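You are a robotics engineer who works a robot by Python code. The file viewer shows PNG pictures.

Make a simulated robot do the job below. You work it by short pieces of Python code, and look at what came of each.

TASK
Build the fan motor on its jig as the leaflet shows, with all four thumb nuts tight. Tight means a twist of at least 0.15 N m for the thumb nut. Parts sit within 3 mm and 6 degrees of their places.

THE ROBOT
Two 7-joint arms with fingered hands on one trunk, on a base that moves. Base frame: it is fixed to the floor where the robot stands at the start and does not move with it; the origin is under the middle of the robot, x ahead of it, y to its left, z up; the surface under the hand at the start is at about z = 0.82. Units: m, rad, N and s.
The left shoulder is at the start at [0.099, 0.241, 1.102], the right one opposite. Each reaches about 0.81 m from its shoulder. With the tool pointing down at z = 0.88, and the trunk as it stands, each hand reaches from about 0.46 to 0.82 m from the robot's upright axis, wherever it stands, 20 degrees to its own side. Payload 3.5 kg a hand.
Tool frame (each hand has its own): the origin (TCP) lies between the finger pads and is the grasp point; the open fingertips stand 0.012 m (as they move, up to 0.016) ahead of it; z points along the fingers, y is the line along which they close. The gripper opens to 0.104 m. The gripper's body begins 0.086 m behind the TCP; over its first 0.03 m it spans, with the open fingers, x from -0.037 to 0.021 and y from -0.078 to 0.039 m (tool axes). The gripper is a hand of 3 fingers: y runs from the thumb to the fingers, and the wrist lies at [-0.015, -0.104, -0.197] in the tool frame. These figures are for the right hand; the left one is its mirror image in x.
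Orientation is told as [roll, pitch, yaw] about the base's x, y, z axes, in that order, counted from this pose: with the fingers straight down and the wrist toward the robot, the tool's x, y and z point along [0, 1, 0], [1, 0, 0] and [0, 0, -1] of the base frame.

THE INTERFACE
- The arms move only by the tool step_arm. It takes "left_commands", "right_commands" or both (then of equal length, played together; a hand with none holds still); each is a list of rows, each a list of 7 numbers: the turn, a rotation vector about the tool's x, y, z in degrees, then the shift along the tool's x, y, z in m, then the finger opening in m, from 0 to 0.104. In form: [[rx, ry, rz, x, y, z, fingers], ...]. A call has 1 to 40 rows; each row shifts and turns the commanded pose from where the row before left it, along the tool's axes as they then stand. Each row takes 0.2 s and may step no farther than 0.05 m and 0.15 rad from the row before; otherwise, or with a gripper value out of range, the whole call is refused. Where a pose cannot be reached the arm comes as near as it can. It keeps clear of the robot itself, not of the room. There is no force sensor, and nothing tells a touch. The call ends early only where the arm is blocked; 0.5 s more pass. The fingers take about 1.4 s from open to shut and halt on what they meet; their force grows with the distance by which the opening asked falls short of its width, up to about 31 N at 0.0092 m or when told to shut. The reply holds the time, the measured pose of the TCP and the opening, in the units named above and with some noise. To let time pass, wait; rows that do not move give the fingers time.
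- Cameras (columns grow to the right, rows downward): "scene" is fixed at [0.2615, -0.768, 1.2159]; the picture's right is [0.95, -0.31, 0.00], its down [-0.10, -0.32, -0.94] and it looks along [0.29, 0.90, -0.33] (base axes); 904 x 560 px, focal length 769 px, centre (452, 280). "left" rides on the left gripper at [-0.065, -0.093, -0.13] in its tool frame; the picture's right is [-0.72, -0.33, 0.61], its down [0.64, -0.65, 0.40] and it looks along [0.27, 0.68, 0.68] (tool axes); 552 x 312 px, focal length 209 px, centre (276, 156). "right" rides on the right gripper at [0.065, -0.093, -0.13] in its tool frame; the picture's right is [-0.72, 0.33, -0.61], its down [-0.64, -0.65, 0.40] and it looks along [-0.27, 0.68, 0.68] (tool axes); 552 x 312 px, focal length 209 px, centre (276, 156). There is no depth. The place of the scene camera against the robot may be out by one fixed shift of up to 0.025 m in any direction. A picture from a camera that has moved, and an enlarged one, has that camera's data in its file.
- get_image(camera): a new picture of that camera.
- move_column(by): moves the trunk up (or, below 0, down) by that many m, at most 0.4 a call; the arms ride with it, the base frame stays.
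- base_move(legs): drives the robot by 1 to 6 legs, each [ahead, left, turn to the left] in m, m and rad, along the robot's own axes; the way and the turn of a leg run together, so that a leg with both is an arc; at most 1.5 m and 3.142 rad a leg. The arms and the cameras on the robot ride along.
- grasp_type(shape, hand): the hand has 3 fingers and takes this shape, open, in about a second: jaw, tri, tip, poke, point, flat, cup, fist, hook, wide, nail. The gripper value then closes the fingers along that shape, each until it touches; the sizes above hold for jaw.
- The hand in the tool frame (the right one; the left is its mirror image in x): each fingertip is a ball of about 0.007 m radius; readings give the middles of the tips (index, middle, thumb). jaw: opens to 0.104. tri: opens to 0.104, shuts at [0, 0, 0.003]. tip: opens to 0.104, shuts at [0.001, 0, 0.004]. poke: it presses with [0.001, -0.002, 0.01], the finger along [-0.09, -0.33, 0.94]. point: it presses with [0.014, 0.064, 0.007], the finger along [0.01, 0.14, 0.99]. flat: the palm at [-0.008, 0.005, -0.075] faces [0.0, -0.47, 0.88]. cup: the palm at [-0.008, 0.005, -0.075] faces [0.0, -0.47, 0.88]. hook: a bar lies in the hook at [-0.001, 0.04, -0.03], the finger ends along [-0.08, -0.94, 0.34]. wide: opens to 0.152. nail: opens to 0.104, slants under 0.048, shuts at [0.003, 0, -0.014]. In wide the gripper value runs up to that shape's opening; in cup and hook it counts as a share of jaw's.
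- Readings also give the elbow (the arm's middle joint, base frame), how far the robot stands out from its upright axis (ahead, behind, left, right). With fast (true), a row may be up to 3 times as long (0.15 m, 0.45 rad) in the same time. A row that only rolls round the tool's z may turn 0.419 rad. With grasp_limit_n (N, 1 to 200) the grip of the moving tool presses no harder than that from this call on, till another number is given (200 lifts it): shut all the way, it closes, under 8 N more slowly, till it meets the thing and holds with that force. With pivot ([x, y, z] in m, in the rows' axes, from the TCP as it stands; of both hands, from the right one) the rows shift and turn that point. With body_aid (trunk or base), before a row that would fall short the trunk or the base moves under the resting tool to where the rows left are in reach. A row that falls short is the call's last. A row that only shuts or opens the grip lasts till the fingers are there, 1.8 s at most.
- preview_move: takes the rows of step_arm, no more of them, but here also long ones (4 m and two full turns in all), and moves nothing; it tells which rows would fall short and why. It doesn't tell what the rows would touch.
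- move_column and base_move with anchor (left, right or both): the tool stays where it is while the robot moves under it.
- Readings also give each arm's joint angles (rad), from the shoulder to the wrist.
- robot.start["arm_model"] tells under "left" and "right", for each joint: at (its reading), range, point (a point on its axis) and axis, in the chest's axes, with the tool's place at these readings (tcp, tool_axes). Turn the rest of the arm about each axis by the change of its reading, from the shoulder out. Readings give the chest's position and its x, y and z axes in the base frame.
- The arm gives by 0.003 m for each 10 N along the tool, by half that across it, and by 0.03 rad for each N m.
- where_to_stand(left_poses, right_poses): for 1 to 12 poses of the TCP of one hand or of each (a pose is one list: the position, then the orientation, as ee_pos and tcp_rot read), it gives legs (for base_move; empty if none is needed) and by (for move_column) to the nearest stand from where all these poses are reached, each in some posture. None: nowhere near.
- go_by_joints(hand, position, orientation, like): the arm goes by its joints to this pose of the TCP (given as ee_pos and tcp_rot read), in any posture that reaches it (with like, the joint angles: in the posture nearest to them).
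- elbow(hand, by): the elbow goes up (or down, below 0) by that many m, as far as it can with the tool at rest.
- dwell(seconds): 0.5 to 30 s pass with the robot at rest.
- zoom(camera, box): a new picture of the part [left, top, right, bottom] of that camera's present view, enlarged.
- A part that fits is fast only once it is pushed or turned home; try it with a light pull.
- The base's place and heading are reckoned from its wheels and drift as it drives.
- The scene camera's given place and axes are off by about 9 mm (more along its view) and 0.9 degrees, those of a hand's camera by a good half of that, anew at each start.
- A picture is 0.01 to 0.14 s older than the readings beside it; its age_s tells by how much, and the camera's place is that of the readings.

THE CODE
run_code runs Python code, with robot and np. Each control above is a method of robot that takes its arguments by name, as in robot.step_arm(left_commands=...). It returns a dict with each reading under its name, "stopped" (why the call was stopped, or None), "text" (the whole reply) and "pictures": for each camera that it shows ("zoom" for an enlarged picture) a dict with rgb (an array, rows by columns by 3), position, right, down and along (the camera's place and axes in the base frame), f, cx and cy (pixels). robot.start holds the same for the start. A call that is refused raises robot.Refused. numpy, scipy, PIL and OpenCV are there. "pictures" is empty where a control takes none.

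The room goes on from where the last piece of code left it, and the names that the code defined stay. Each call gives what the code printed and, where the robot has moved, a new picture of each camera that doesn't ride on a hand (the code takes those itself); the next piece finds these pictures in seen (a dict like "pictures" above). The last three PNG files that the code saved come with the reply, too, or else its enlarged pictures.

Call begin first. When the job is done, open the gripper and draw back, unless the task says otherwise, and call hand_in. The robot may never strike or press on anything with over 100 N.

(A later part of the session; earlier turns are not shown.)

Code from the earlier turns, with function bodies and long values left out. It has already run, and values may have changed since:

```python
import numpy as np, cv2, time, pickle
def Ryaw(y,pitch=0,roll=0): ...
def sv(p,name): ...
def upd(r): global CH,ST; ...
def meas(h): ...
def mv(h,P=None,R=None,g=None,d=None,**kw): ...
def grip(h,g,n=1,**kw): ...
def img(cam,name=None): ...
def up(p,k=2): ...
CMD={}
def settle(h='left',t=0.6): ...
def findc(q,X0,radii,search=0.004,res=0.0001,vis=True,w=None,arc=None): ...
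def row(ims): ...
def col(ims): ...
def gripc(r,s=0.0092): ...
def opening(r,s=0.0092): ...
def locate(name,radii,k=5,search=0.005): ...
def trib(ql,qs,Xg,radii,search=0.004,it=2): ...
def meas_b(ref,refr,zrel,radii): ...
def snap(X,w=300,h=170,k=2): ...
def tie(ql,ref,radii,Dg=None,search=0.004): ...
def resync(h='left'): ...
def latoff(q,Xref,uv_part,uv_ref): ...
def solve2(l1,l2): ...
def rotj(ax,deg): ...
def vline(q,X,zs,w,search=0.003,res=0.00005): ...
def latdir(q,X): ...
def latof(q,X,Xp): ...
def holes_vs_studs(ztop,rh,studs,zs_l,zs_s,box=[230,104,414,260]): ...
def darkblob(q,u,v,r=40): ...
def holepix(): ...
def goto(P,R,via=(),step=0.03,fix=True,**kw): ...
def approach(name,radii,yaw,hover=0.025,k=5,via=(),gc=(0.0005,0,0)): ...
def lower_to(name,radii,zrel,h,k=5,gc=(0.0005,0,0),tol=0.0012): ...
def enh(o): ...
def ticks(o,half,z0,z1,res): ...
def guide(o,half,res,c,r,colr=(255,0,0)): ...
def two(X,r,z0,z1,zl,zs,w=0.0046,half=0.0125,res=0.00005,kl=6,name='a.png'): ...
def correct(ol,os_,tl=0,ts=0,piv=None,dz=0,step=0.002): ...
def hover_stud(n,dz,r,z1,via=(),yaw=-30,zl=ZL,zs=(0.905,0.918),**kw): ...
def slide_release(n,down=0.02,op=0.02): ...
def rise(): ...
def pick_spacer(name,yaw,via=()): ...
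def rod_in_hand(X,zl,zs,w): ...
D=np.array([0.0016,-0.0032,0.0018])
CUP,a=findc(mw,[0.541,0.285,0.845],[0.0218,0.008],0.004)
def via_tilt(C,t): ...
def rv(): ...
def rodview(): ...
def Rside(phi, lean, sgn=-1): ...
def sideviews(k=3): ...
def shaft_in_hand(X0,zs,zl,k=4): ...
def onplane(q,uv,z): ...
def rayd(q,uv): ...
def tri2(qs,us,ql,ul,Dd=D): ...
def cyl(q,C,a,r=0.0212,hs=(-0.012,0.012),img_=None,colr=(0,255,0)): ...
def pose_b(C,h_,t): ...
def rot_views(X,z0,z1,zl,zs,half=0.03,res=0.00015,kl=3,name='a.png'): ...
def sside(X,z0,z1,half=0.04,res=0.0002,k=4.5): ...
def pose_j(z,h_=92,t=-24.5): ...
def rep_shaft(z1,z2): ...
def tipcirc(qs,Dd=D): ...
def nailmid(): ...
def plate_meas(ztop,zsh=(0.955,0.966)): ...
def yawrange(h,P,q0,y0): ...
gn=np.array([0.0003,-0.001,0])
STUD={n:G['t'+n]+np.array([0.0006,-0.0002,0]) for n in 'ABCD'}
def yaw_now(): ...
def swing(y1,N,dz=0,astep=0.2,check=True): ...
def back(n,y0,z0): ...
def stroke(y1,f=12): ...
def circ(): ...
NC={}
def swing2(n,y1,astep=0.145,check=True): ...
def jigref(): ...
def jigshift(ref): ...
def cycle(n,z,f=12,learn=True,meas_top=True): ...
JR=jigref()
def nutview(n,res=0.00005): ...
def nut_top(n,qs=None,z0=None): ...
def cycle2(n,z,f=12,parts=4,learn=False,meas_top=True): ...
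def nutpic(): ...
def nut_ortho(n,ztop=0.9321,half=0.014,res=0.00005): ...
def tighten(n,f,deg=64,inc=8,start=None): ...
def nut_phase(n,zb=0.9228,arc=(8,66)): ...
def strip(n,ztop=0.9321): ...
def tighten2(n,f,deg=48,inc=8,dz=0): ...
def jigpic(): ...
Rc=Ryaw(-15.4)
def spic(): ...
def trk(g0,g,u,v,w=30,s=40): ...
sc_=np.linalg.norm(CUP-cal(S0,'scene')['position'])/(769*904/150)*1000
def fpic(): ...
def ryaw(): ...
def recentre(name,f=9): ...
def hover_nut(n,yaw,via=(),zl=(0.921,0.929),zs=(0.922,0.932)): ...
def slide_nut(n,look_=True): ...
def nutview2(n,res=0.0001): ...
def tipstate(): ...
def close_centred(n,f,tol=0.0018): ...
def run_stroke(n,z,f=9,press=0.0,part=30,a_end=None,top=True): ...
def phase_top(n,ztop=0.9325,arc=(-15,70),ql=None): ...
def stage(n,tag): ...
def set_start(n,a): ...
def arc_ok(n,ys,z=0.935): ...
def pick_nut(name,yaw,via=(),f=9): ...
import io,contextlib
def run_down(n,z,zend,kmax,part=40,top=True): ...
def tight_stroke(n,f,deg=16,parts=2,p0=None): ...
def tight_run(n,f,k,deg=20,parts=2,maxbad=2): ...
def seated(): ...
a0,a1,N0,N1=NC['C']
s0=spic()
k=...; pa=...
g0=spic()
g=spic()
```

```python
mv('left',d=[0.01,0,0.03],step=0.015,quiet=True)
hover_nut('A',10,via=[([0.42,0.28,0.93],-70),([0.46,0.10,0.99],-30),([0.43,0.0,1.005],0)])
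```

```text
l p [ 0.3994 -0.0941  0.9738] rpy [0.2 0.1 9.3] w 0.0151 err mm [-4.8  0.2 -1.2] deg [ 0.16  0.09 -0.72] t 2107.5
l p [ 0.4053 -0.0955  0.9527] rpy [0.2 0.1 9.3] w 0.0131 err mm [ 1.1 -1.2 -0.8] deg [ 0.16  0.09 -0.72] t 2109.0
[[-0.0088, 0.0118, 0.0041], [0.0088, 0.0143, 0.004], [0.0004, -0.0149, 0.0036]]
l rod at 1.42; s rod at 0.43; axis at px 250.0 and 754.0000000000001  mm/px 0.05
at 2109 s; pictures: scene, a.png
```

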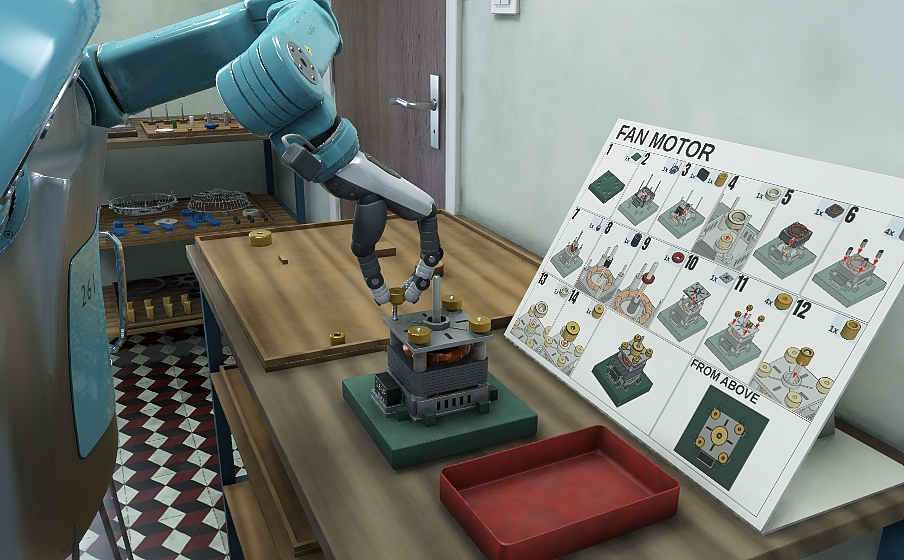

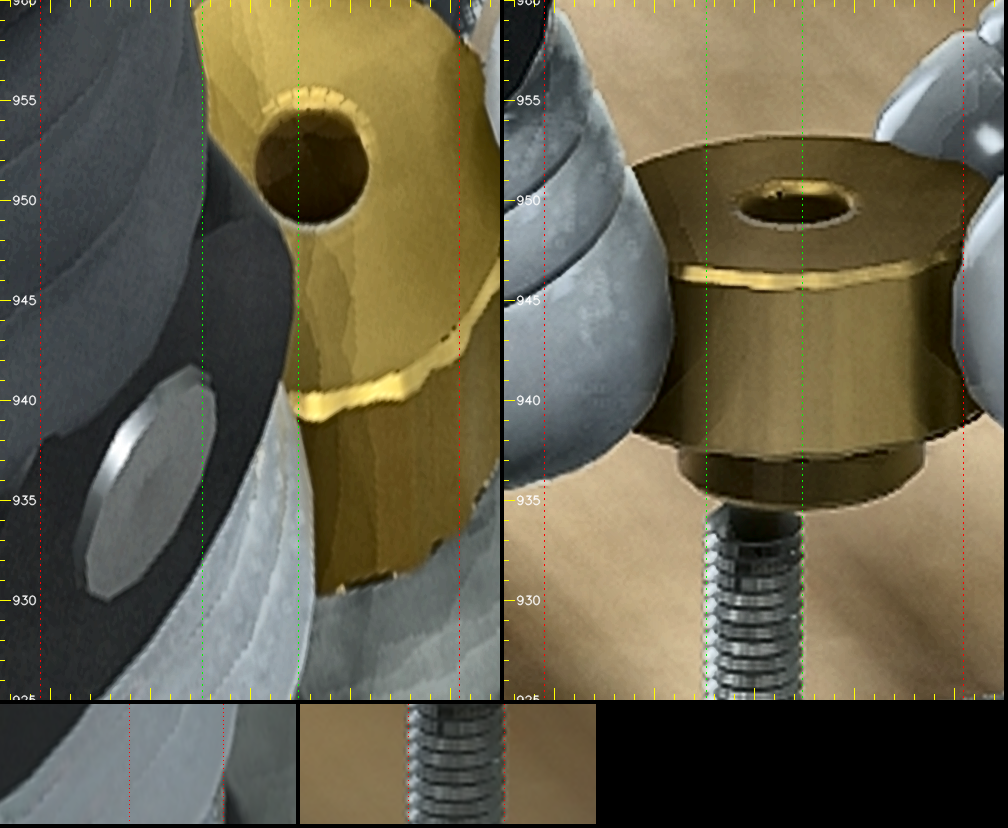

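```python
correct(3.2,2.3,0,0,dz=0.7)
two(STUD['A'],0.0105,0.915,0.958,(0.920,0.926),(0.922,0.931),w=0.0048)
```

```text
move mm [-1.72  2.83  0.7 ] tilt [ 0. -0.]
l p [ 0.4036 -0.0929  0.9531] rpy [ 0.2 -0.1  9.3] w 0.0131 err mm [ 1.2 -1.4 -1.1] deg [ 0.18 -0.03 -0.72] t 2109.7
l rod at 2.08; s rod at 0.43; axis at px 250.0 and 754.0000000000001  mm/px 0.05
at 2111 s; pictures: scene, a.png
```

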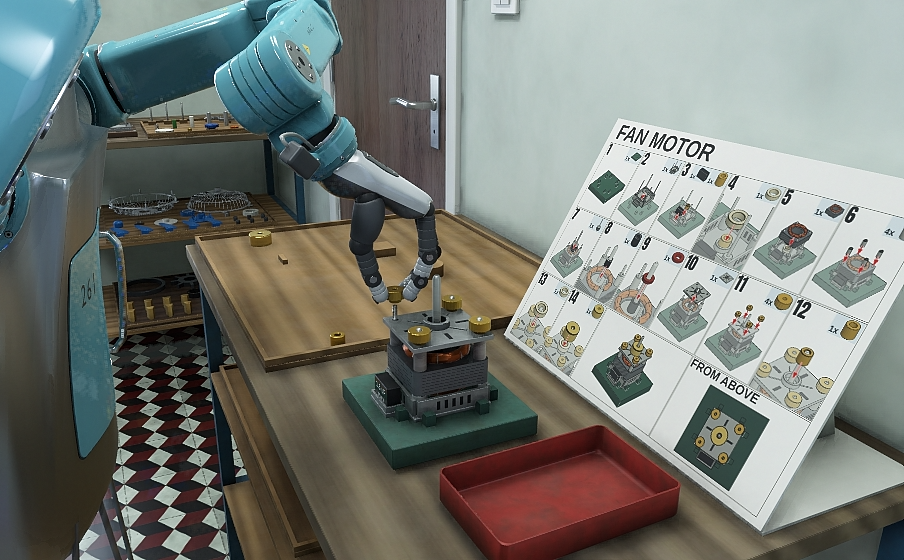

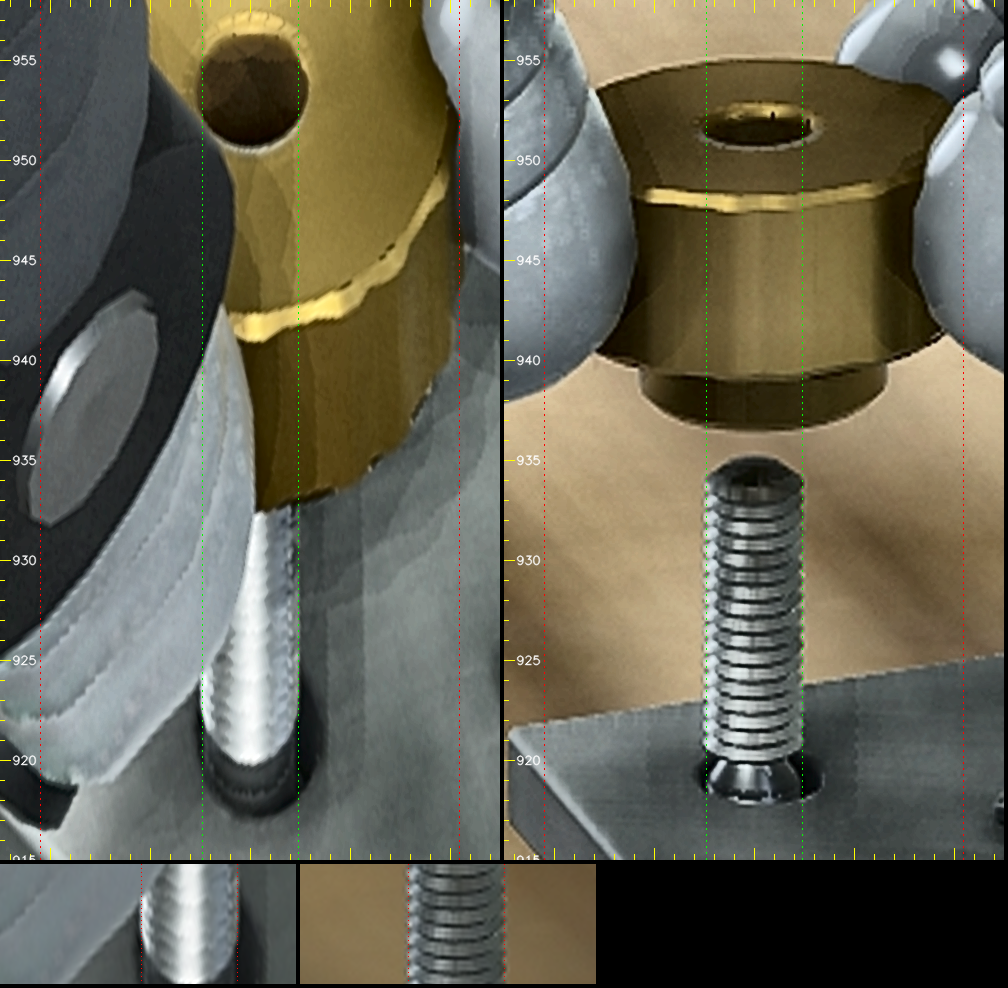

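```python
correct(0.15,0.4,0,0,dz=-1.8); lag0=meas('left')[0][2]-CMD['left'][0][2]
slide_nut('A')
```

```text
move mm [-0.47 -0.25 -1.8 ] tilt [ 0. -0.]
l p [ 0.4048 -0.0923  0.9519] rpy [0.2 0.1 9.3] w 0.013 err mm [ 2.8 -0.6 -0.5] deg [ 0.16  0.09 -0.72] t 2110.9
[ 0.4037 -0.0936  0.9496] lag 0.2 [[-0.0091, 0.0111, 0.004], [0.0075, 0.0142, 0.0044], [0.0002, -0.0133, 0.002]]
[ 0.4032 -0.0926  0.9442] lag -1.2 [[-0.0089, 0.0086, 0.0028], [0.0074, 0.012, 0.0039], [0.0009, -0.0105, 0.0016]]
[ 0.4031 -0.0928  0.9415] lag 0.1 [[-0.0083, 0.0075, 0.004], [0.0094, 0.0108, 0.004], [0.0009, -0.0105, 0.0016]]
[ 0.4028 -0.0924  0.9364] lag -1.0 [[-0.0083, 0.0084, 0.0033], [0.0089, 0.0104, 0.0041], [0.0009, -0.0105, 0.0016]]
at 2118 s; pictures: scene, c.png
```

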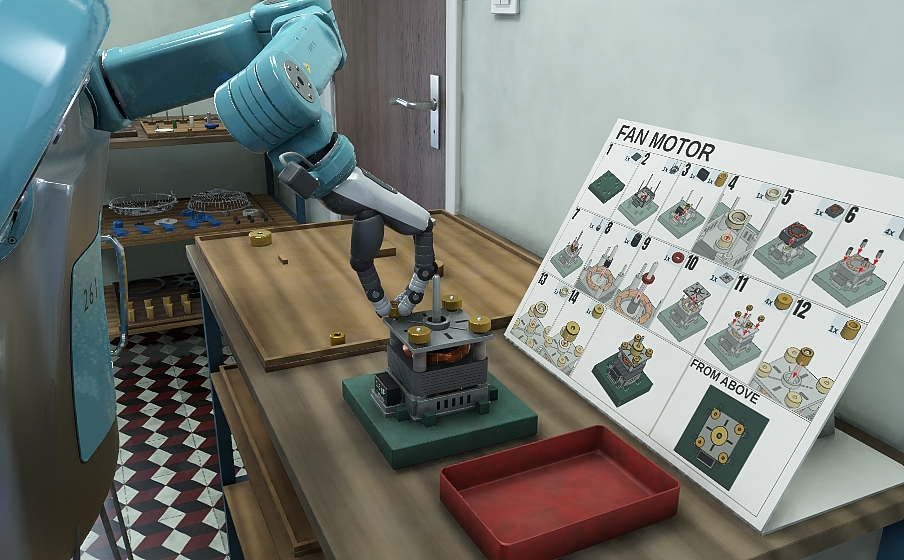

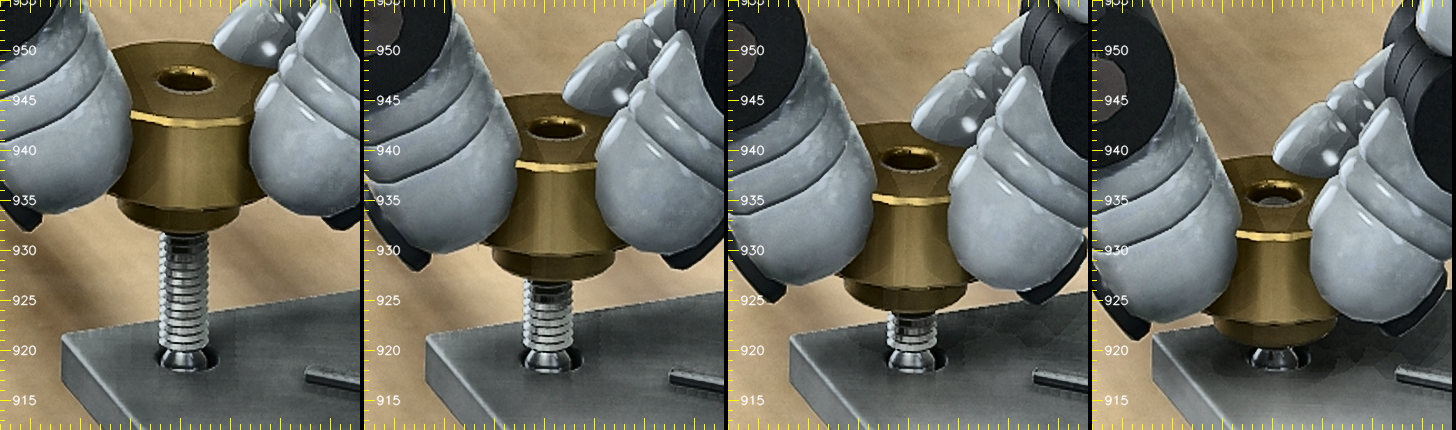

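```python
import inspect
print(meas('left')[0],yaw_now(),ST['left_fingertips'],ST['left_grip_width'])
sv(stage('A','now'),'a.png')
```

```text
[ 0.4028 -0.0924  0.9364] 10.000000000000068 [[-0.0083, 0.0084, 0.0033], [0.0089, 0.0104, 0.0041], [0.0009, -0.0105, 0.0016]] 0.0088
now [ -8.3   8.4   3.3   8.9  10.4   4.1   0.9 -10.5   1.6] [ 0.4028 -0.0924  0.9364] w 0.0088 yaw -0.60
at 2118 s; pictures: a.png
```

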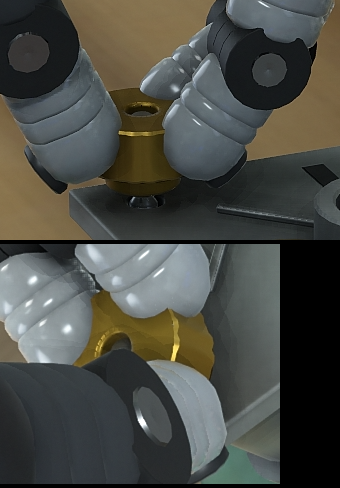

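```python
P,R=CMD['left']; N=P+R@gn; print(N)
N[2]-=0.0006
NC['A']=[55,8,N.copy(),N.copy()]
grip('left',0.029); settle(t=0.5)
print(meas('left')[0], nut_top('A',z0=0.9355)[:2])
a=stage('A','open')
swing2('A',55); settle(t=0.5)
b=stage('A','55')
sv(row([a,b]),'a.png')
```

```text
[ 0.4009 -0.0916  0.9374]
[ 0.4021 -0.0932  0.9377] (np.float64(0.9357007056543678), np.float64(-1.1493482550686726e-05))
open [ -9.2  22.5   3.7   7.9  21.8   3.6  -0.2 -22.    2.7] [ 0.4021 -0.0932  0.9377] w 0.0315 yaw -0.72
55 [ -9.2  22.5   3.7   7.9  21.8   3.6  -0.2 -22.    2.7] [ 0.4032 -0.0917  0.9356] w 0.0316 yaw -0.63
at 2122 s; pictures: scene, a.png
```

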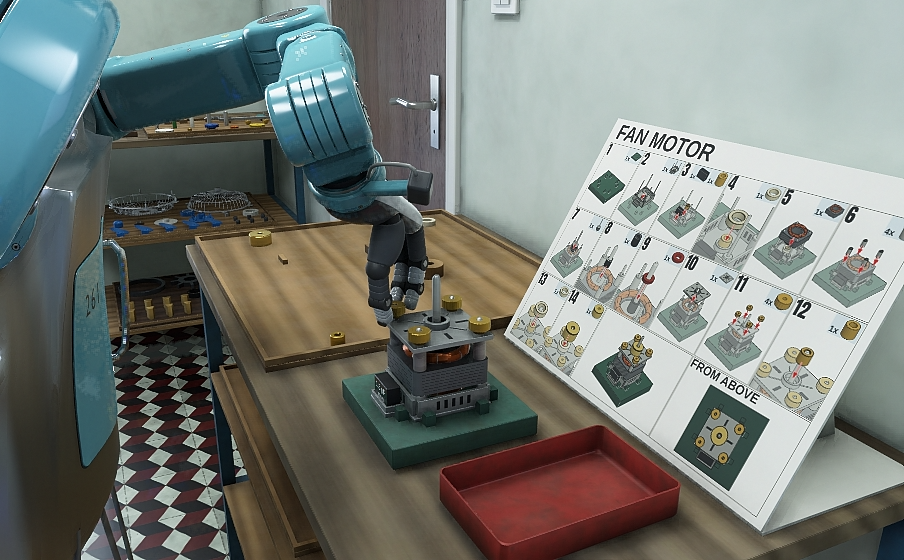

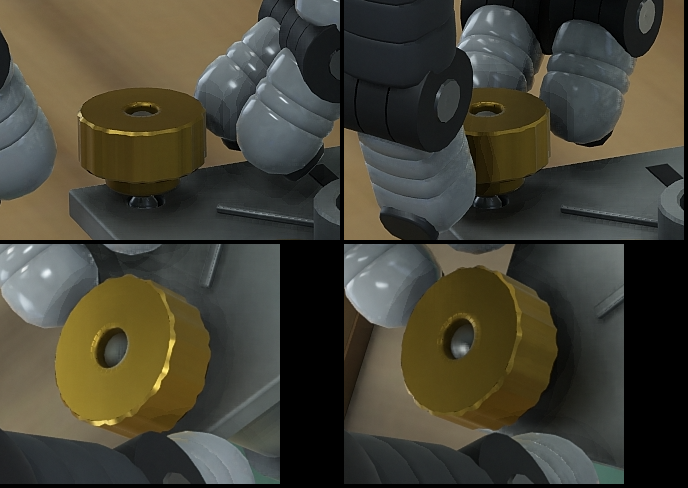

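```python
def run_stroke2(n,z,f=9,press=0.0,part=24):
    a0,a1,N0,N1=NC[n]
    c0=close_centred(n,f); e0=CMD['left'][1]@c0; k=int(np.ceil((a0-a1)/part)); bad=False
    N0[2]-=press; N1[2]-=press
    for i in range(1,k+1):
        swing2(n,a0+(a1-a0)*i/k,check=False); s=tipstate()
        if ST['stopped'] or abs(s[0])>0.0065 or abs(s[1])>0.0035 or s[2]<0.0235: bad=True; break
    N0[2]+=press; N1[2]+=press
    c1=circ()-gn; e1=CMD['left'][1]@c1; zz=meas('left')[0][2]; yend=yaw_now()
    grip('left',0.029); z,l,qs=nut_top(n,z0=z)
    swing2(n,a0,check=False); settle(t=0.5)
    N0[:2]+=0.35*e0[:2]
    if not bad: N1[:2]+=0.35*e1[:2]
    print('to %.0f c0 %s c1 %s state %s z %.4f top %.5f lat %.2f'%(yend,np.round(c0[:2]*1000,1),np.round(c1[:2]*1000,1),np.round(np.array(s)*1000,1),zz,z,l*1000),'BAD' if bad else ''); return z,bad
zA=0.9357
for i in range(6):
    zA,bad=run_stroke2('A',zA,press=0.0012)
    if bad: break
print(NC['A'],jigshift(JR))
sv(stage('A','55'),'a.png')
```

```text
to 8 c0 [-0.3  2.3] c1 [-0.3  2.9] state [-0.1  0.  27.6] z 0.9370 top 0.93540 lat -0.24 
to 8 c0 [-1.3  2. ] c1 [-1.3  1.5] state [-2.   1.1 29.4] z 0.9355 top 0.93526 lat -0.13 
to 8 c0 [-1.4  2.3] c1 [-0.1  1.7] state [ 0.1  0.  28.6] z 0.9356 top 0.93522 lat -0.08 
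to 8 c0 [0.7 1.2] c1 [2.2 0.8] state [ 2.9  0.2 28.1] z 0.9359 top 0.93513 lat -0.05 
to 8 c0 [-0.4  1.2] c1 [0.7 0.6] state [ 1.1 -0.2 28.6] z 0.9355 top 0.93500 lat -0.13 
to 8 c0 [1.3 0.4] c1 [1.4 0.2] state [ 1.7  0.5 27.5] z 0.9360 top 0.93501 lat 0.10 
[55, 8, array([ 0.4032, -0.0892,  0.9368]), array([ 0.4035, -0.0904,  0.9368])] [(0, 0), (0, 0)]
55 [ -9.3  22.    4.5   9.3  21.2   3.3   0.  -23.3   2.5] [ 0.4054 -0.0912  0.936 ] w 0.0296 yaw -0.63
at 2166 s; pictures: scene, a.png
```

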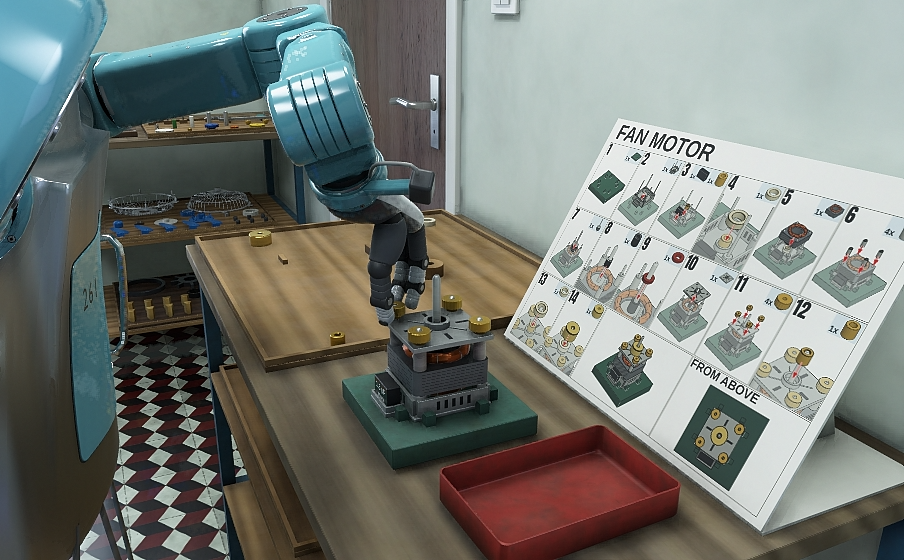

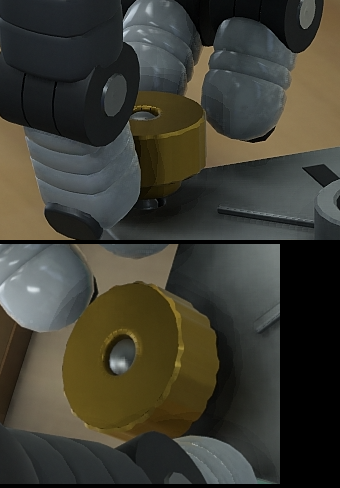

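```python
def run_down2(n,z,zend,kmax,part=24):
    log=[]
    for i in range(kmax):
        b=io.StringIO()
        with contextlib.redirect_stdout(b): z,bad=run_stroke2(n,z,part=part)
        log.append(round(z*1000-930,2))
        if bad or 'regrip' in b.getvalue(): print(i,b.getvalue().strip())
        if bad or z<zend: break
    print(log); print(b.getvalue().strip(),jigshift(JR)); return z
NC['A'][2][2]-=0.0005; NC['A'][3][2]-=0.0005
zA=run_down2('A',zA,0.9326,14)
sv(stage('A','55'),'a.png')
```

```text
2 [regrip [-2. -1.]]to 8 c0 [-0.6 -0.3] c1 [-0.2 -0.3] state [ 0.   0.1 29.3] z 0.9359 top 0.93471 lat 0.14
6 [regrip [2.6 0.6]]to 8 c0 [1.4 0.2] c1 [ 0.6 -0.1] state [ 0.5 -0.5 27.2] z 0.9345 top 0.93472 lat -0.25
7 [regrip [-2.4  0.9]][regrip [-2.1  0.2]][regrip [ 2.5 -0.8]]to 8 c0 [-0.1 -1.1] c1 [-0.1 -0.9] state [ 0.9 -0.3 28.5] z 0.9353 top 0.93454 lat -0.72
9 [regrip [ 2.1 -0.4]]to 8 c0 [0.2 0. ] c1 [ 0.9 -0.2] state [ 1.   0.2 28. ] z 0.9351 top 0.93434 lat -0.66
11 [regrip [-2.  -0.5]]to 8 c0 [ 0.3 -0.1] c1 [-0.4  0.4] state [-0.4  0.2 28.3] z 0.9351 top 0.93398 lat -0.52
[np.float64(4.89), np.float64(4.78), np.float64(4.71), np.float64(4.51), np.float64(4.89), np.float64(4.83), np.float64(4.72), np.float64(4.54), np.float64(4.44), np.float64(4.34), np.float64(4.14), np.float64(3.98), np.float64(3.85), np.float64(4.02)]
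to 8 c0 [-0.7  2.3] c1 [0.5 1.7] state [ 0.3  0.6 28. ] z 0.9344 top 0.93402 lat -0.30 [(0, 0), (0, 0)]
55 [ -9.7  21.3   4.3   8.3  22.    3.7   0.3 -24.1   3.5] [ 0.4045 -0.0894  0.9362] w 0.0271 yaw -0.51
at 2296 s; pictures: scene, a.png
```

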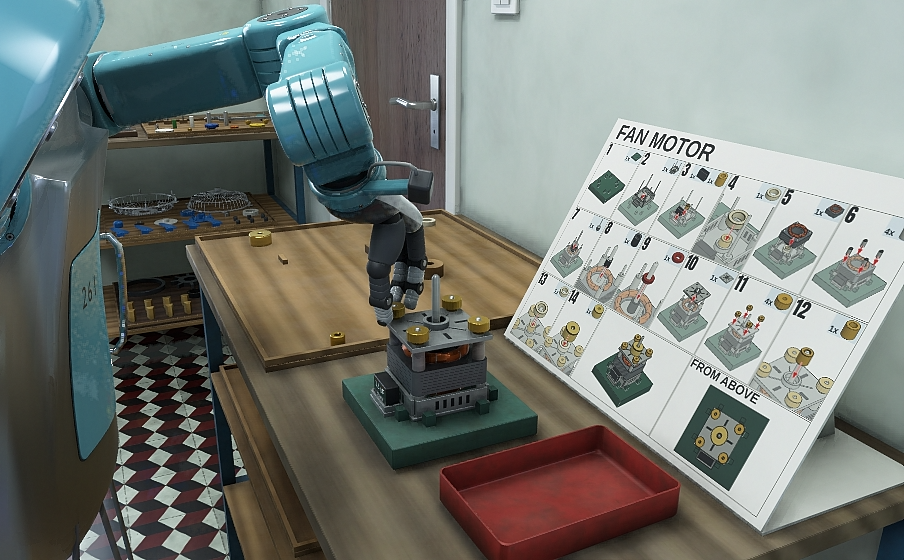

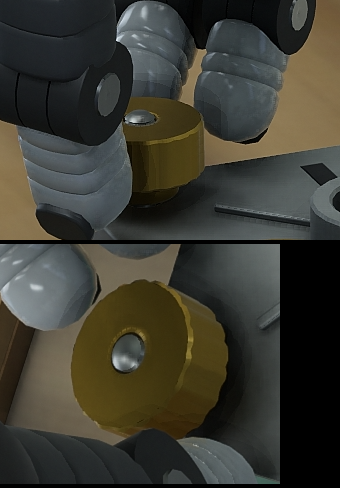

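```python
NC['A'][2][2]-=0.0006; NC['A'][3][2]-=0.0006
zA=run_down2('A',zA,0.9320,16)
sv(row([stage('A','55')]),'a.png'); print(seated())
```

```text
6 [regrip [1.8 0.9]]to 8 c0 [ 0.2 -2.2] c1 [ 1.  -1.6] state [ 2.2  0.4 27.9] z 0.9350 top 0.93327 lat -0.81
15 [regrip [-2.1 -1.7]]to 8 c0 [ 0.1 -0.2] c1 [-2.2 -0.1] state [-2.9  1.3 27. ] z 0.9348 top 0.93263 lat -0.34
[np.float64(3.92), np.float64(3.77), np.float64(3.42), np.float64(3.31), np.float64(3.53), np.float64(3.46), np.float64(3.27), np.float64(3.13), np.float64(2.98), np.float64(2.92), np.float64(2.81), np.float64(2.75), np.float64(2.75), np.float64(2.77), np.float64(2.58), np.float64(2.63)]
[regrip [-2.1 -1.7]]to 8 c0 [ 0.1 -0.2] c1 [-2.2 -0.1] state [-2.9  1.3 27. ] z 0.9348 top 0.93263 lat -0.34 [(0, 0), (0, 0)]
55 [ -9.1  21.8   3.8   8.3  22.4   4.1  -0.1 -23.4   3. ] [ 0.4034 -0.0912  0.9343] w 0.0273 yaw -0.63
True
at 2424 s; pictures: scene, a.png
```

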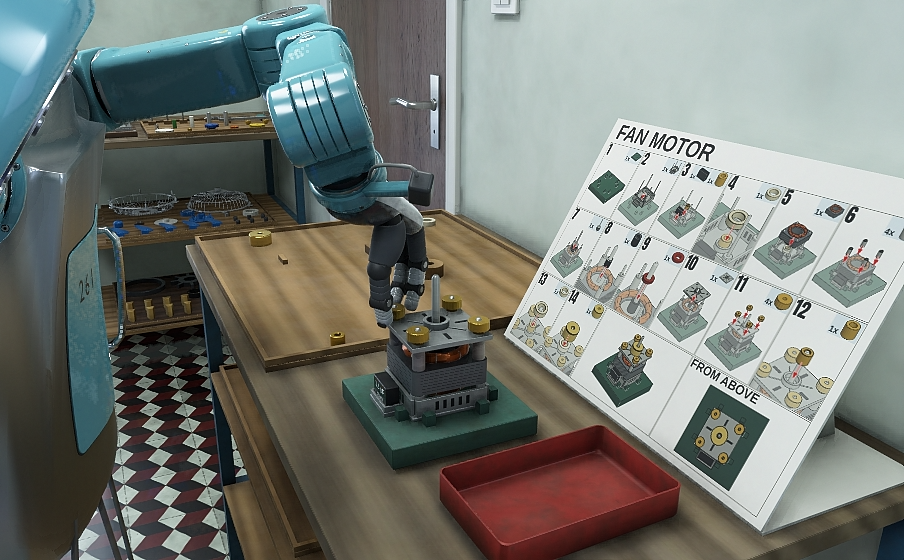

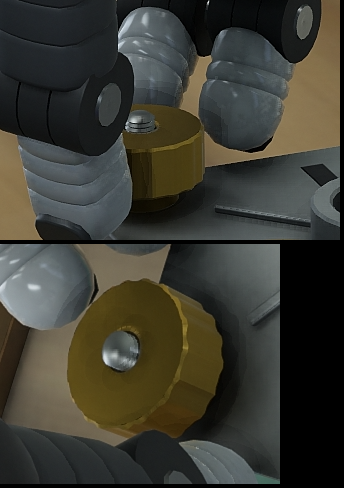

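```python
for i in range(7):
    zA,bad=run_stroke2('A',zA)
    if bad: break
sv(row([stage('A','55')]),'a.png'); print(seated(),NC['A'])
```

```text
to 8 c0 [1.  1.4] c1 [0.8 0.9] state [ 0.  -2.1 28.8] z 0.9332 top 0.93269 lat -0.24 
to 31 c0 [ 0.4 -0.1] c1 [-1.1  0. ] state [-0.9 -3.9 27.5] z 0.9346 top 0.93276 lat -0.14 BAD
55 [ -9.1  20.9   4.7   8.9  22.3   3.8  -0.1 -23.    2.9] [ 0.4045 -0.0894  0.9354] w 0.0275 yaw -0.63
True [55, 8, array([ 0.4024, -0.0895,  0.9357]), array([ 0.4028, -0.0882,  0.9357])]
at 2438 s; pictures: scene, a.png
```

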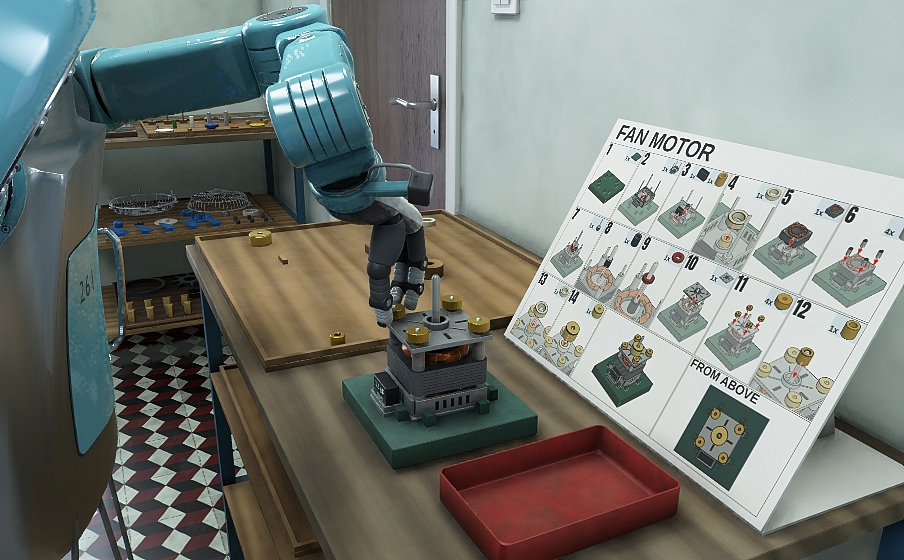

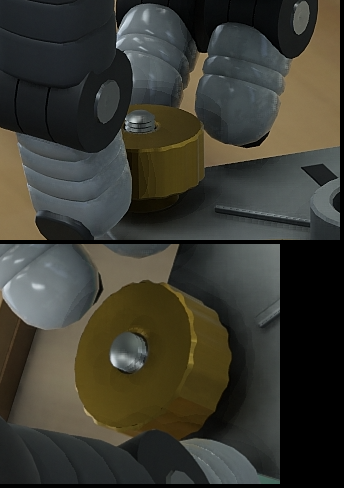

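```python
NC['A'][2][2]-=0.0005; NC['A'][3][2]-=0.0005
set_start('A',46); print(meas('left')[0])
tight_run('A',20,6,deg=20,parts=2)
```

```text
[ 0.4047 -0.0896  0.9353]
A f 20 turned [0.8 1.8] c0 [0.3 1.4] thumb [-2.8, -2.4] dx [-0.3 -0.3 -1.3] state [-0.8 -2.4 27.6] z 0.9338 lag [-0.51 -0.48 -0.33 -0.39] 
[regrip [1.8 0.4]][regrip [-2.2 -2.5]][regrip [1.9 1.3]]A f 20 turned [1.9 1.8] c0 [0.1 1.9] thumb [-1.9, -1.0] dx [ 0.1 -0.3 -0.2] state [-2.3 -1.  26.1] z 0.9344 lag [-0.45 -0.59 -0.45 -0.5 ] 
A f 20 turned [0.6 1. ] c0 [0.4 1.2] thumb [0.0, -0.1] dx [-0.7 -0.1  0.3] state [-3.3 -0.1 25.6] z 0.9351 lag [-0.56 -0.48 -0.62 -0.62] 
stalled
sum 4.0 top [0.9326 0.0003] jig [(0, 0), (0, 0)] seated True
at 2471 s; pictures: scene, a.png
```

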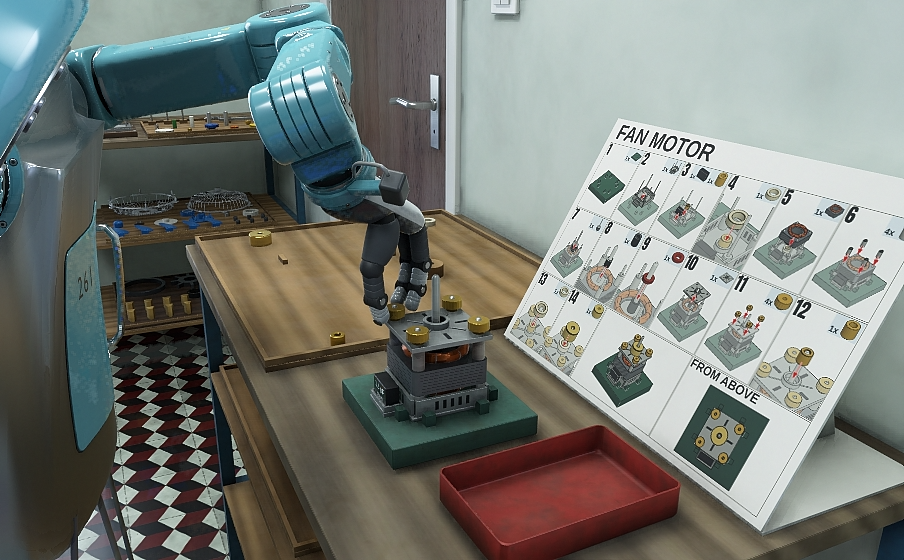

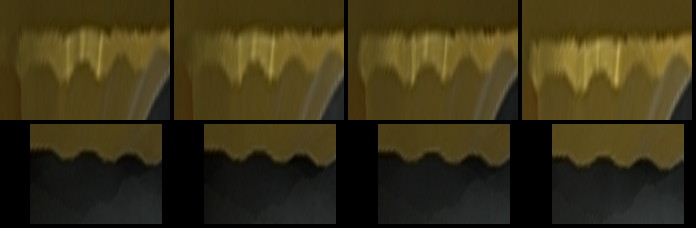

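```python
tight_run('A',20,6,deg=36,parts=4)
```

```text
A f 20 turned [10.7 10.9] c0 [-1.4 -0.8] thumb [0.1, -1.7, -2.1, -2.1] dx [-1.7  0.6 -0.6] state [-2.8 -2.1 25.5] z 0.9347 lag [-0.62 -0.5  -0.5  -0.38 -0.6  -0.66] 
A f 20 turned [0.5 1.4] c0 [-0.3  0.7] thumb [-2.3, -2.8, -1.7, -1.7] dx [ 0.   0.9 -0.9] state [-3.5 -1.7 26.7] z 0.9340 lag [-0.51 -0.73 -0.44 -0.26 -0.15 -0.6 ] 
[regrip [-1.7  0.6]]A f 20 turned [5.3 4.1] c0 [-0.6 -0.7] thumb [-1.2, -3.8, 0.6, -0.6] dx [-0.7  0.9 -0.9] state [-3.3 -0.6 25.7] z 0.9342 lag [-0.39 -0.85 -0.38 -0.44 -0.43 -0.6 ] 
A f 20 turned [-1.5 -2.6] c0 [-1.  -1.1] thumb [-2.3, -2.5, -4.5, -3.9] dx [ 0.2  2.7 -4.2] state [ 2.1 -3.9 24.3] z 0.9348 lag [-0.56 -0.56 -0.44 -0.32 -0.66 -0.78] 
[regrip [1.8 0.1]]A f 20 turned [13.  14.7] c0 [-0.7  0.3] thumb [-2.0, -3.1, -3.9, -2.9] dx [ 0.3  1.  -3.1] state [-0.2 -2.9 25.7] z 0.9349 lag [-0.74 -0.5  -0.61 -0.44 -0.32 -0.55] 
A f 20 turned [0.  0.3] c0 [-0.6 -1.6] thumb [-1.3, -1.8, -2.9, -3.8] dx [ 0.   0.7 -4.8] state [-1.6 -3.8 26. ] z 0.9337 lag [-0.56 -0.5  -0.38 -0.32 -0.6  -0.66] 
sum 28.4 top [0.9326 0.0004] jig [(0, 0), (0, 0)] seated True
at 2534 s; pictures: scene, a.png
```

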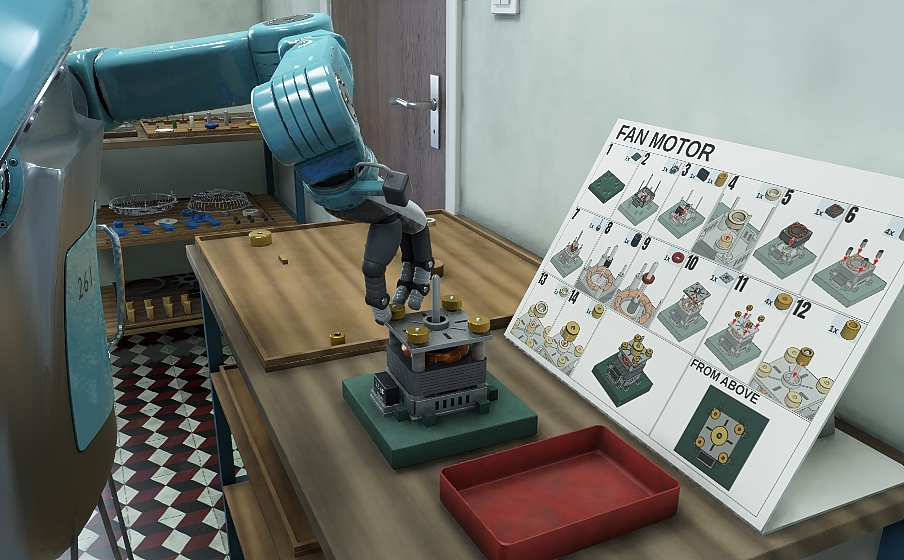

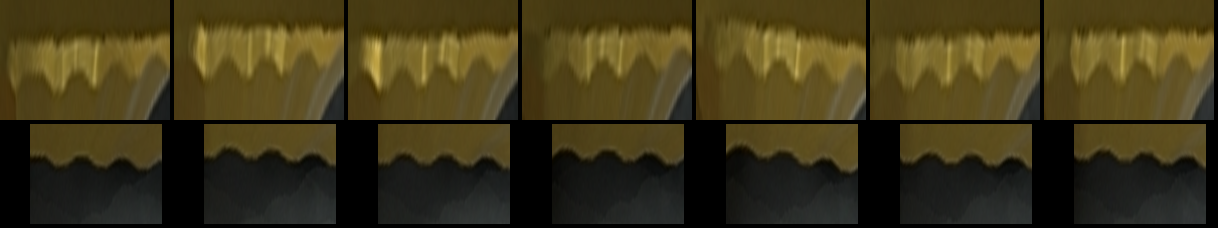

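```python
tight_run('A',20,8,deg=36,parts=4)
```

```text
A f 20 turned [ 0.1 -0.8] c0 [ 0.6 -2.1] thumb [-0.7, -3.3, -3.3, -4.6] dx [-0.7  0.6 -3.8] state [ 0.8 -4.6 24.6] z 0.9340 lag [-0.45 -0.67 -0.44 -0.32 -0.55 -0.78] 
A f 20 turned [0.8 1.2] c0 [ 0.4 -0.5] thumb [-1.1, -1.7, -3.3, -3.3] dx [ 1.8  0.8 -5.2] state [ 0.3 -3.3 27.4] z 0.9339 lag [-0.74 -0.56 -0.5  -0.38 -0.37 -0.6 ] 
A f 20 turned [0.2 0.1] c0 [-0.3 -0.3] thumb [-0.6, -3.1, -3.1, -3.3] dx [-1.7  1.1 -4.7] state [-0.9 -3.3 25.7] z 0.9358 lag [-0.62 -0.39 -0.73 -0.26 -0.15 -0.66] 
stalled
sum 0.8 top [0.9326 0.0005] jig [(0, -1), (0, 0)] seated True
at 2562 s; pictures: scene, a.png
```

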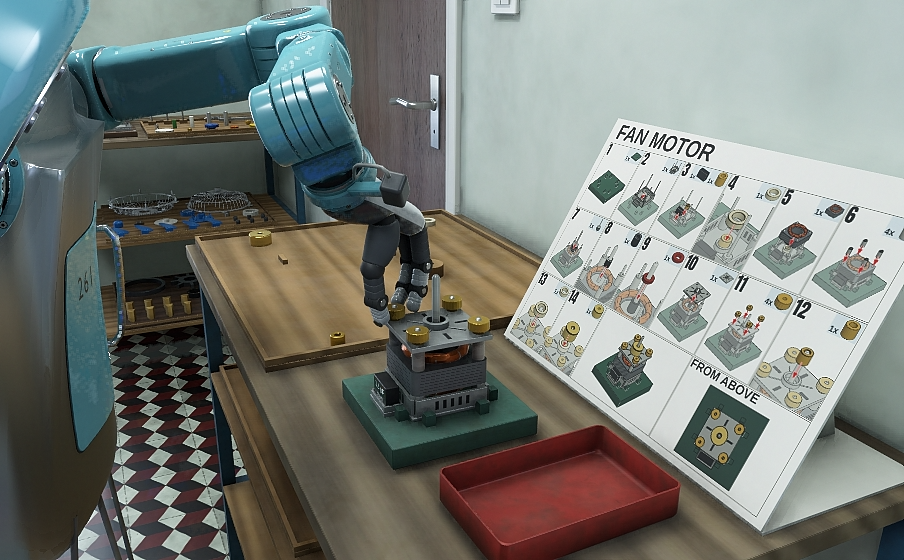

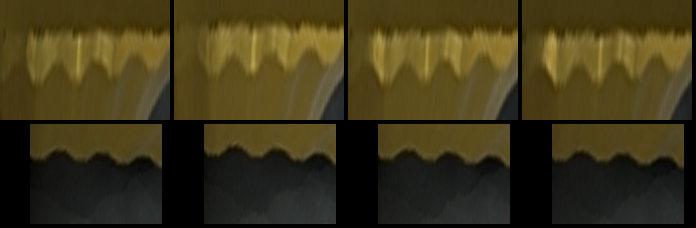

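```python
import time,datetime
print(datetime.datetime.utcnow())
def lagrun(n,f,deg=36,parts=4):
    a0,a1,N0,N1=NC[n]; lg=[]; th=[]
    if f: c0=close_centred(n,f,tol=0.0015)
    lg.append(ryaw()-yaw_now())
    for i in range(1,parts+1):
        swing2(n,a0-deg*i/parts,check=False); s=tipstate(); lg.append(ryaw()-yaw_now()); th.append(round(s[1]*1000,1))
        if f and (ST['stopped'] or abs(s[0])>0.006 or abs(s[1])>0.0055 or s[2]<0.0225): lg+= [np.nan]*(parts-i); break
    grip('left',0.029); lg.append(ryaw()-yaw_now()); swing2(n,a0+1,check=False); swing2(n,a0,check=False); settle(t=0.5)
    if f: N0[:2]+=0.3*(Ryaw(a0)@c0)[:2]; N1[:2]+=0.3*(Ryaw(a0)@c0)[:2]
    return lg,th
p0=phase_top('A')
F=[];G=[]
for i in range(6):
    F.append(lagrun('A',0)[0]); g,th=lagrun('A',20); G.append(g); p1=phase_top('A'); print(np.round(g,2),th,np.round((p0[0]-p1[0]+3)%20-3,1)); p0=p1
F=np.array(F);G=np.array(G)
print('free',F.mean(0).round(2),F.std(0).round(2)); print('grip',np.nanmean(G,0).round(2),np.nanstd(G,0).round(2))
print('Nm',(np.radians(np.nanmean(G,0)-F.mean(0))/0.03).round(2),seated(),jigshift(JR))
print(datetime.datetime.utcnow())
```

```text
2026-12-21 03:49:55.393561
[regrip [1.8 0.7]][regrip [-1.9  0.7]][regrip [ 1.8 -0.2]][-0.45 -0.5  -0.21 -0.44 -0.43 -0.78] [np.float64(-1.5), np.float64(-2.0), np.float64(-2.6), np.float64(-2.6)] [2.2 0.8]
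[regrip [-3.2 -1.7]][-0.39 -0.67 -0.5  -0.21 -0.66 -0.72] [np.float64(-1.9), np.float64(-0.9), np.float64(-2.3), np.float64(-2.5)] [-0.5  1.5]
[-0.34 -0.33 -0.73 -0.21 -0.37 -0.72] [np.float64(-2.3), np.float64(-3.4), np.float64(-1.9), np.float64(-1.9)] [0.8 1.4]
[-0.68 -0.39 -0.38 -0.04 -0.72 -0.66] [np.float64(-3.6), np.float64(-3.8), np.float64(-2.0), np.float64(-3.1)] [3.5 1.1]
[-0.68 -0.5  -0.44 -0.55 -0.43 -0.78] [np.float64(-3.2), np.float64(-4.8), np.float64(-4.8), np.float64(-0.5)] [-1.2  0.7]
[-0.68 -0.62 -0.5  -0.15 -0.37 -0.72] [np.float64(-2.1), np.float64(-3.5), np.float64(-3.5), np.float64(-1.5)] [-3.   1.5]
free [-0.52 -0.63 -0.58 -0.67 -0.55 -0.55] [0.07 0.16 0.12 0.08 0.15 0.14]
grip [-0.54 -0.5  -0.46 -0.26 -0.5  -0.73] [0.15 0.12 0.15 0.18 0.14 0.04]
Nm [-0.01  0.07  0.07  0.24  0.03 -0.11] True [(0, -1), (0, 0)]
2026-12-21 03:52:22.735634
at 2666 s; pictures: scene, 4349_zoom.png, 4350_zoom.png, 4351_zoom.png
```

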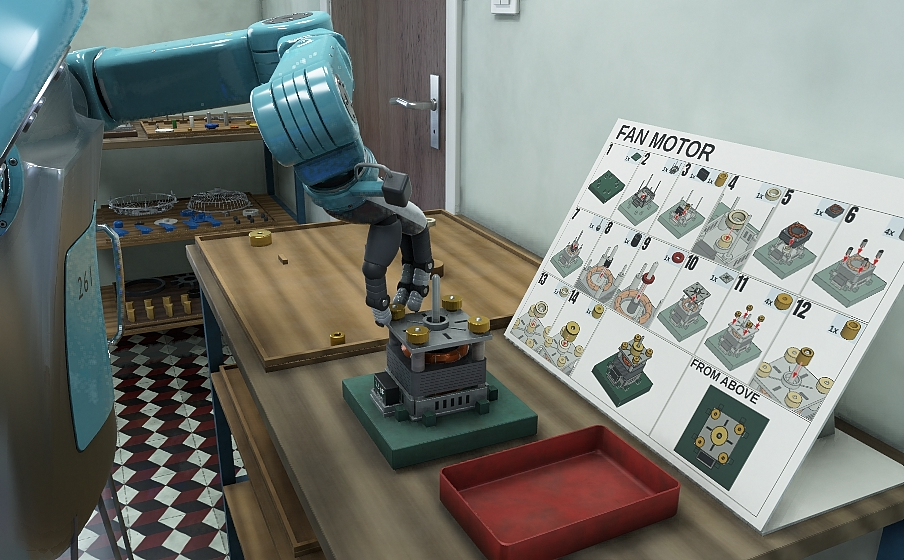

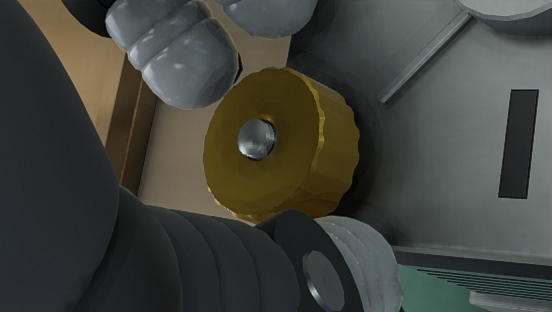

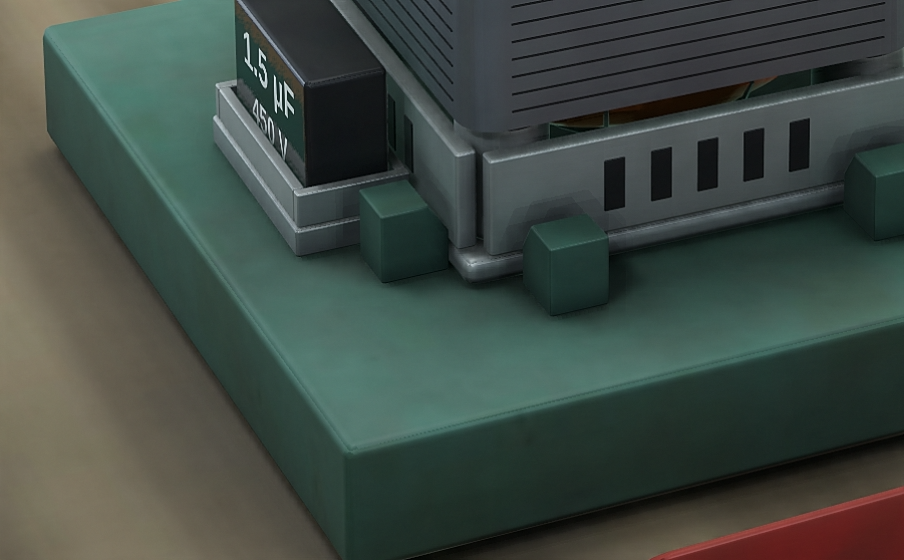

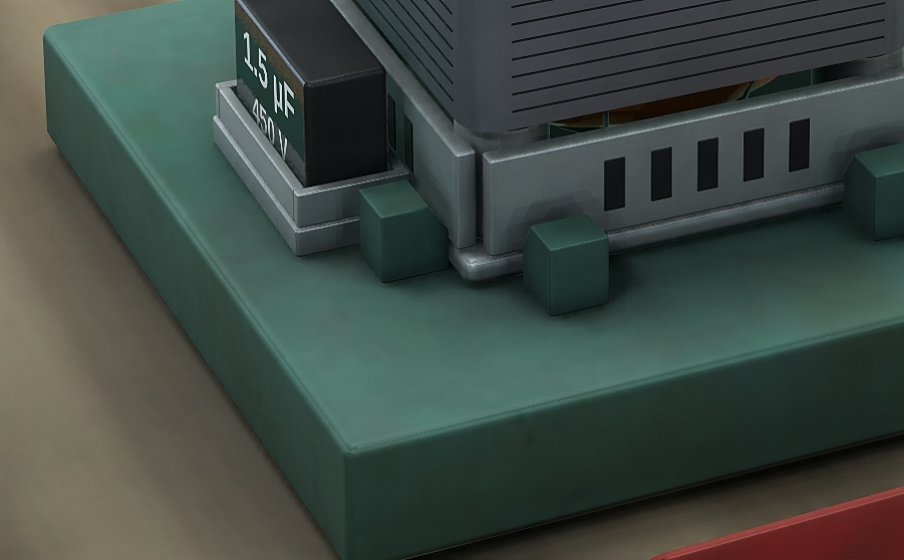

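```python
t0=time.time()
rs=[robot.get_image(camera='left') for i in range(6)]
print(time.time()-t0, rs[0].keys())
for r in rs: print({k:v for k,v in r.items() if k.startswith('left_tcp') or k.startswith('left_ee') or k.startswith('left_joint') or k=='time'})
t0=time.time()
rs=[robot.dwell(seconds=0.5) for i in range(4)]
print(time.time()-t0)
for r in rs: print({k:v for k,v in r.items() if k.startswith('left_tcp') or k.startswith('left_ee') or k.startswith('left_joint') or 'time' in k})
print(rs[0]['text'])
sv(up(np.asarray(img('left')['rgb']),2),'a.png')
```

```text
2.161714792251587 dict_keys(['stopped', 'text', 'taken', 'pictures'])
{}
{}
{}
{}
{}
{}
1.55350661277771
{'left_ee_pos': [0.4048, -0.0899, 0.9342], 'left_tcp_rot': [0.001, -0.002, 0.794], 'left_joint angles': [1.96, -0.23, -1.642, 1.55, 1.372, -1.998, 2.494]}
{'left_ee_pos': [0.4048, -0.0899, 0.9342], 'left_tcp_rot': [0.001, -0.002, 0.794], 'left_joint angles': [1.96, -0.23, -1.642, 1.55, 1.372, -1.998, 2.494]}
{'left_ee_pos': [0.4048, -0.0899, 0.9342], 'left_tcp_rot': [0.001, -0.002, 0.794], 'left_joint angles': [1.96, -0.23, -1.642, 1.55, 1.372, -1.998, 2.494]}
{'left_ee_pos': [0.4048, -0.0899, 0.9342], 'left_tcp_rot': [0.001, -0.002, 0.794], 'left_joint angles': [1.96, -0.23, -1.642, 1.55, 1.372, -1.998, 2.494]}
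clock: 2666.3
left_ee_pos: [0.4048, -0.0899, 0.9342]
left_tcp_rot: [0.001, -0.002, 0.794]
left_grip_width: 0.0288
left_shape: tri
left_fingertips: [[-0.0082, 0.0211, 0.004], [0.0088, 0.0219, 0.0044], [0.0001, -0.0231, 0.0028]]
left_joint angles: [1.96, -0.23, -1.642, 1.55, 1.372, -1.998, 2.494]
left_elbow: [0.3481, 0.1239, 1.1551]
right_ee_pos: [0.4489, -0.3832, 1.2488]
right_tcp_rot: [0.004, -0.35, -0.175]
right_grip_width: 0.1039
right_shape: jaw
right_fingertips: [[0.0064, 0.0579, 0.0034], [-0.0101, 0.0587, 0.0037], [-0.001, -0.0588, 0.0019]]
right_joint angles: [2.512, 1.196, -1.328, 1.925, -1.77, 1.693, -2.337]
right_elbow: [0.161, -0.5318, 1.2016]
trunk travel left (down, up): [-0.205, 0.549]
robot x, y, heading: [-0.0323, -0.0194, 0.005]
stands out: [0.548, 0.24, 0.304, 0.579]
chest position: [0.0445, -0.021, 1.1131]
chest axes: [[0.9768, 0.0003, -0.2141], [-0.0003, 1.0, 0.0], [0.2141, 0.0001, 0.9768]]
Traceback (most recent call last):
  File "code233", line 10, in <module>
    sv(up(np.asarray(img('left')['rgb']),2),'a.png')
       ~~^^^^^^^^^^^^^^^^^^^^^^^^^^^^^^^^^^
IndexError: only integers, slices (`:`), ellipsis (`...`), numpy.newaxis (`None`) and integer or boolean arrays are valid indices
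at 2668 s; pictures: scene
```

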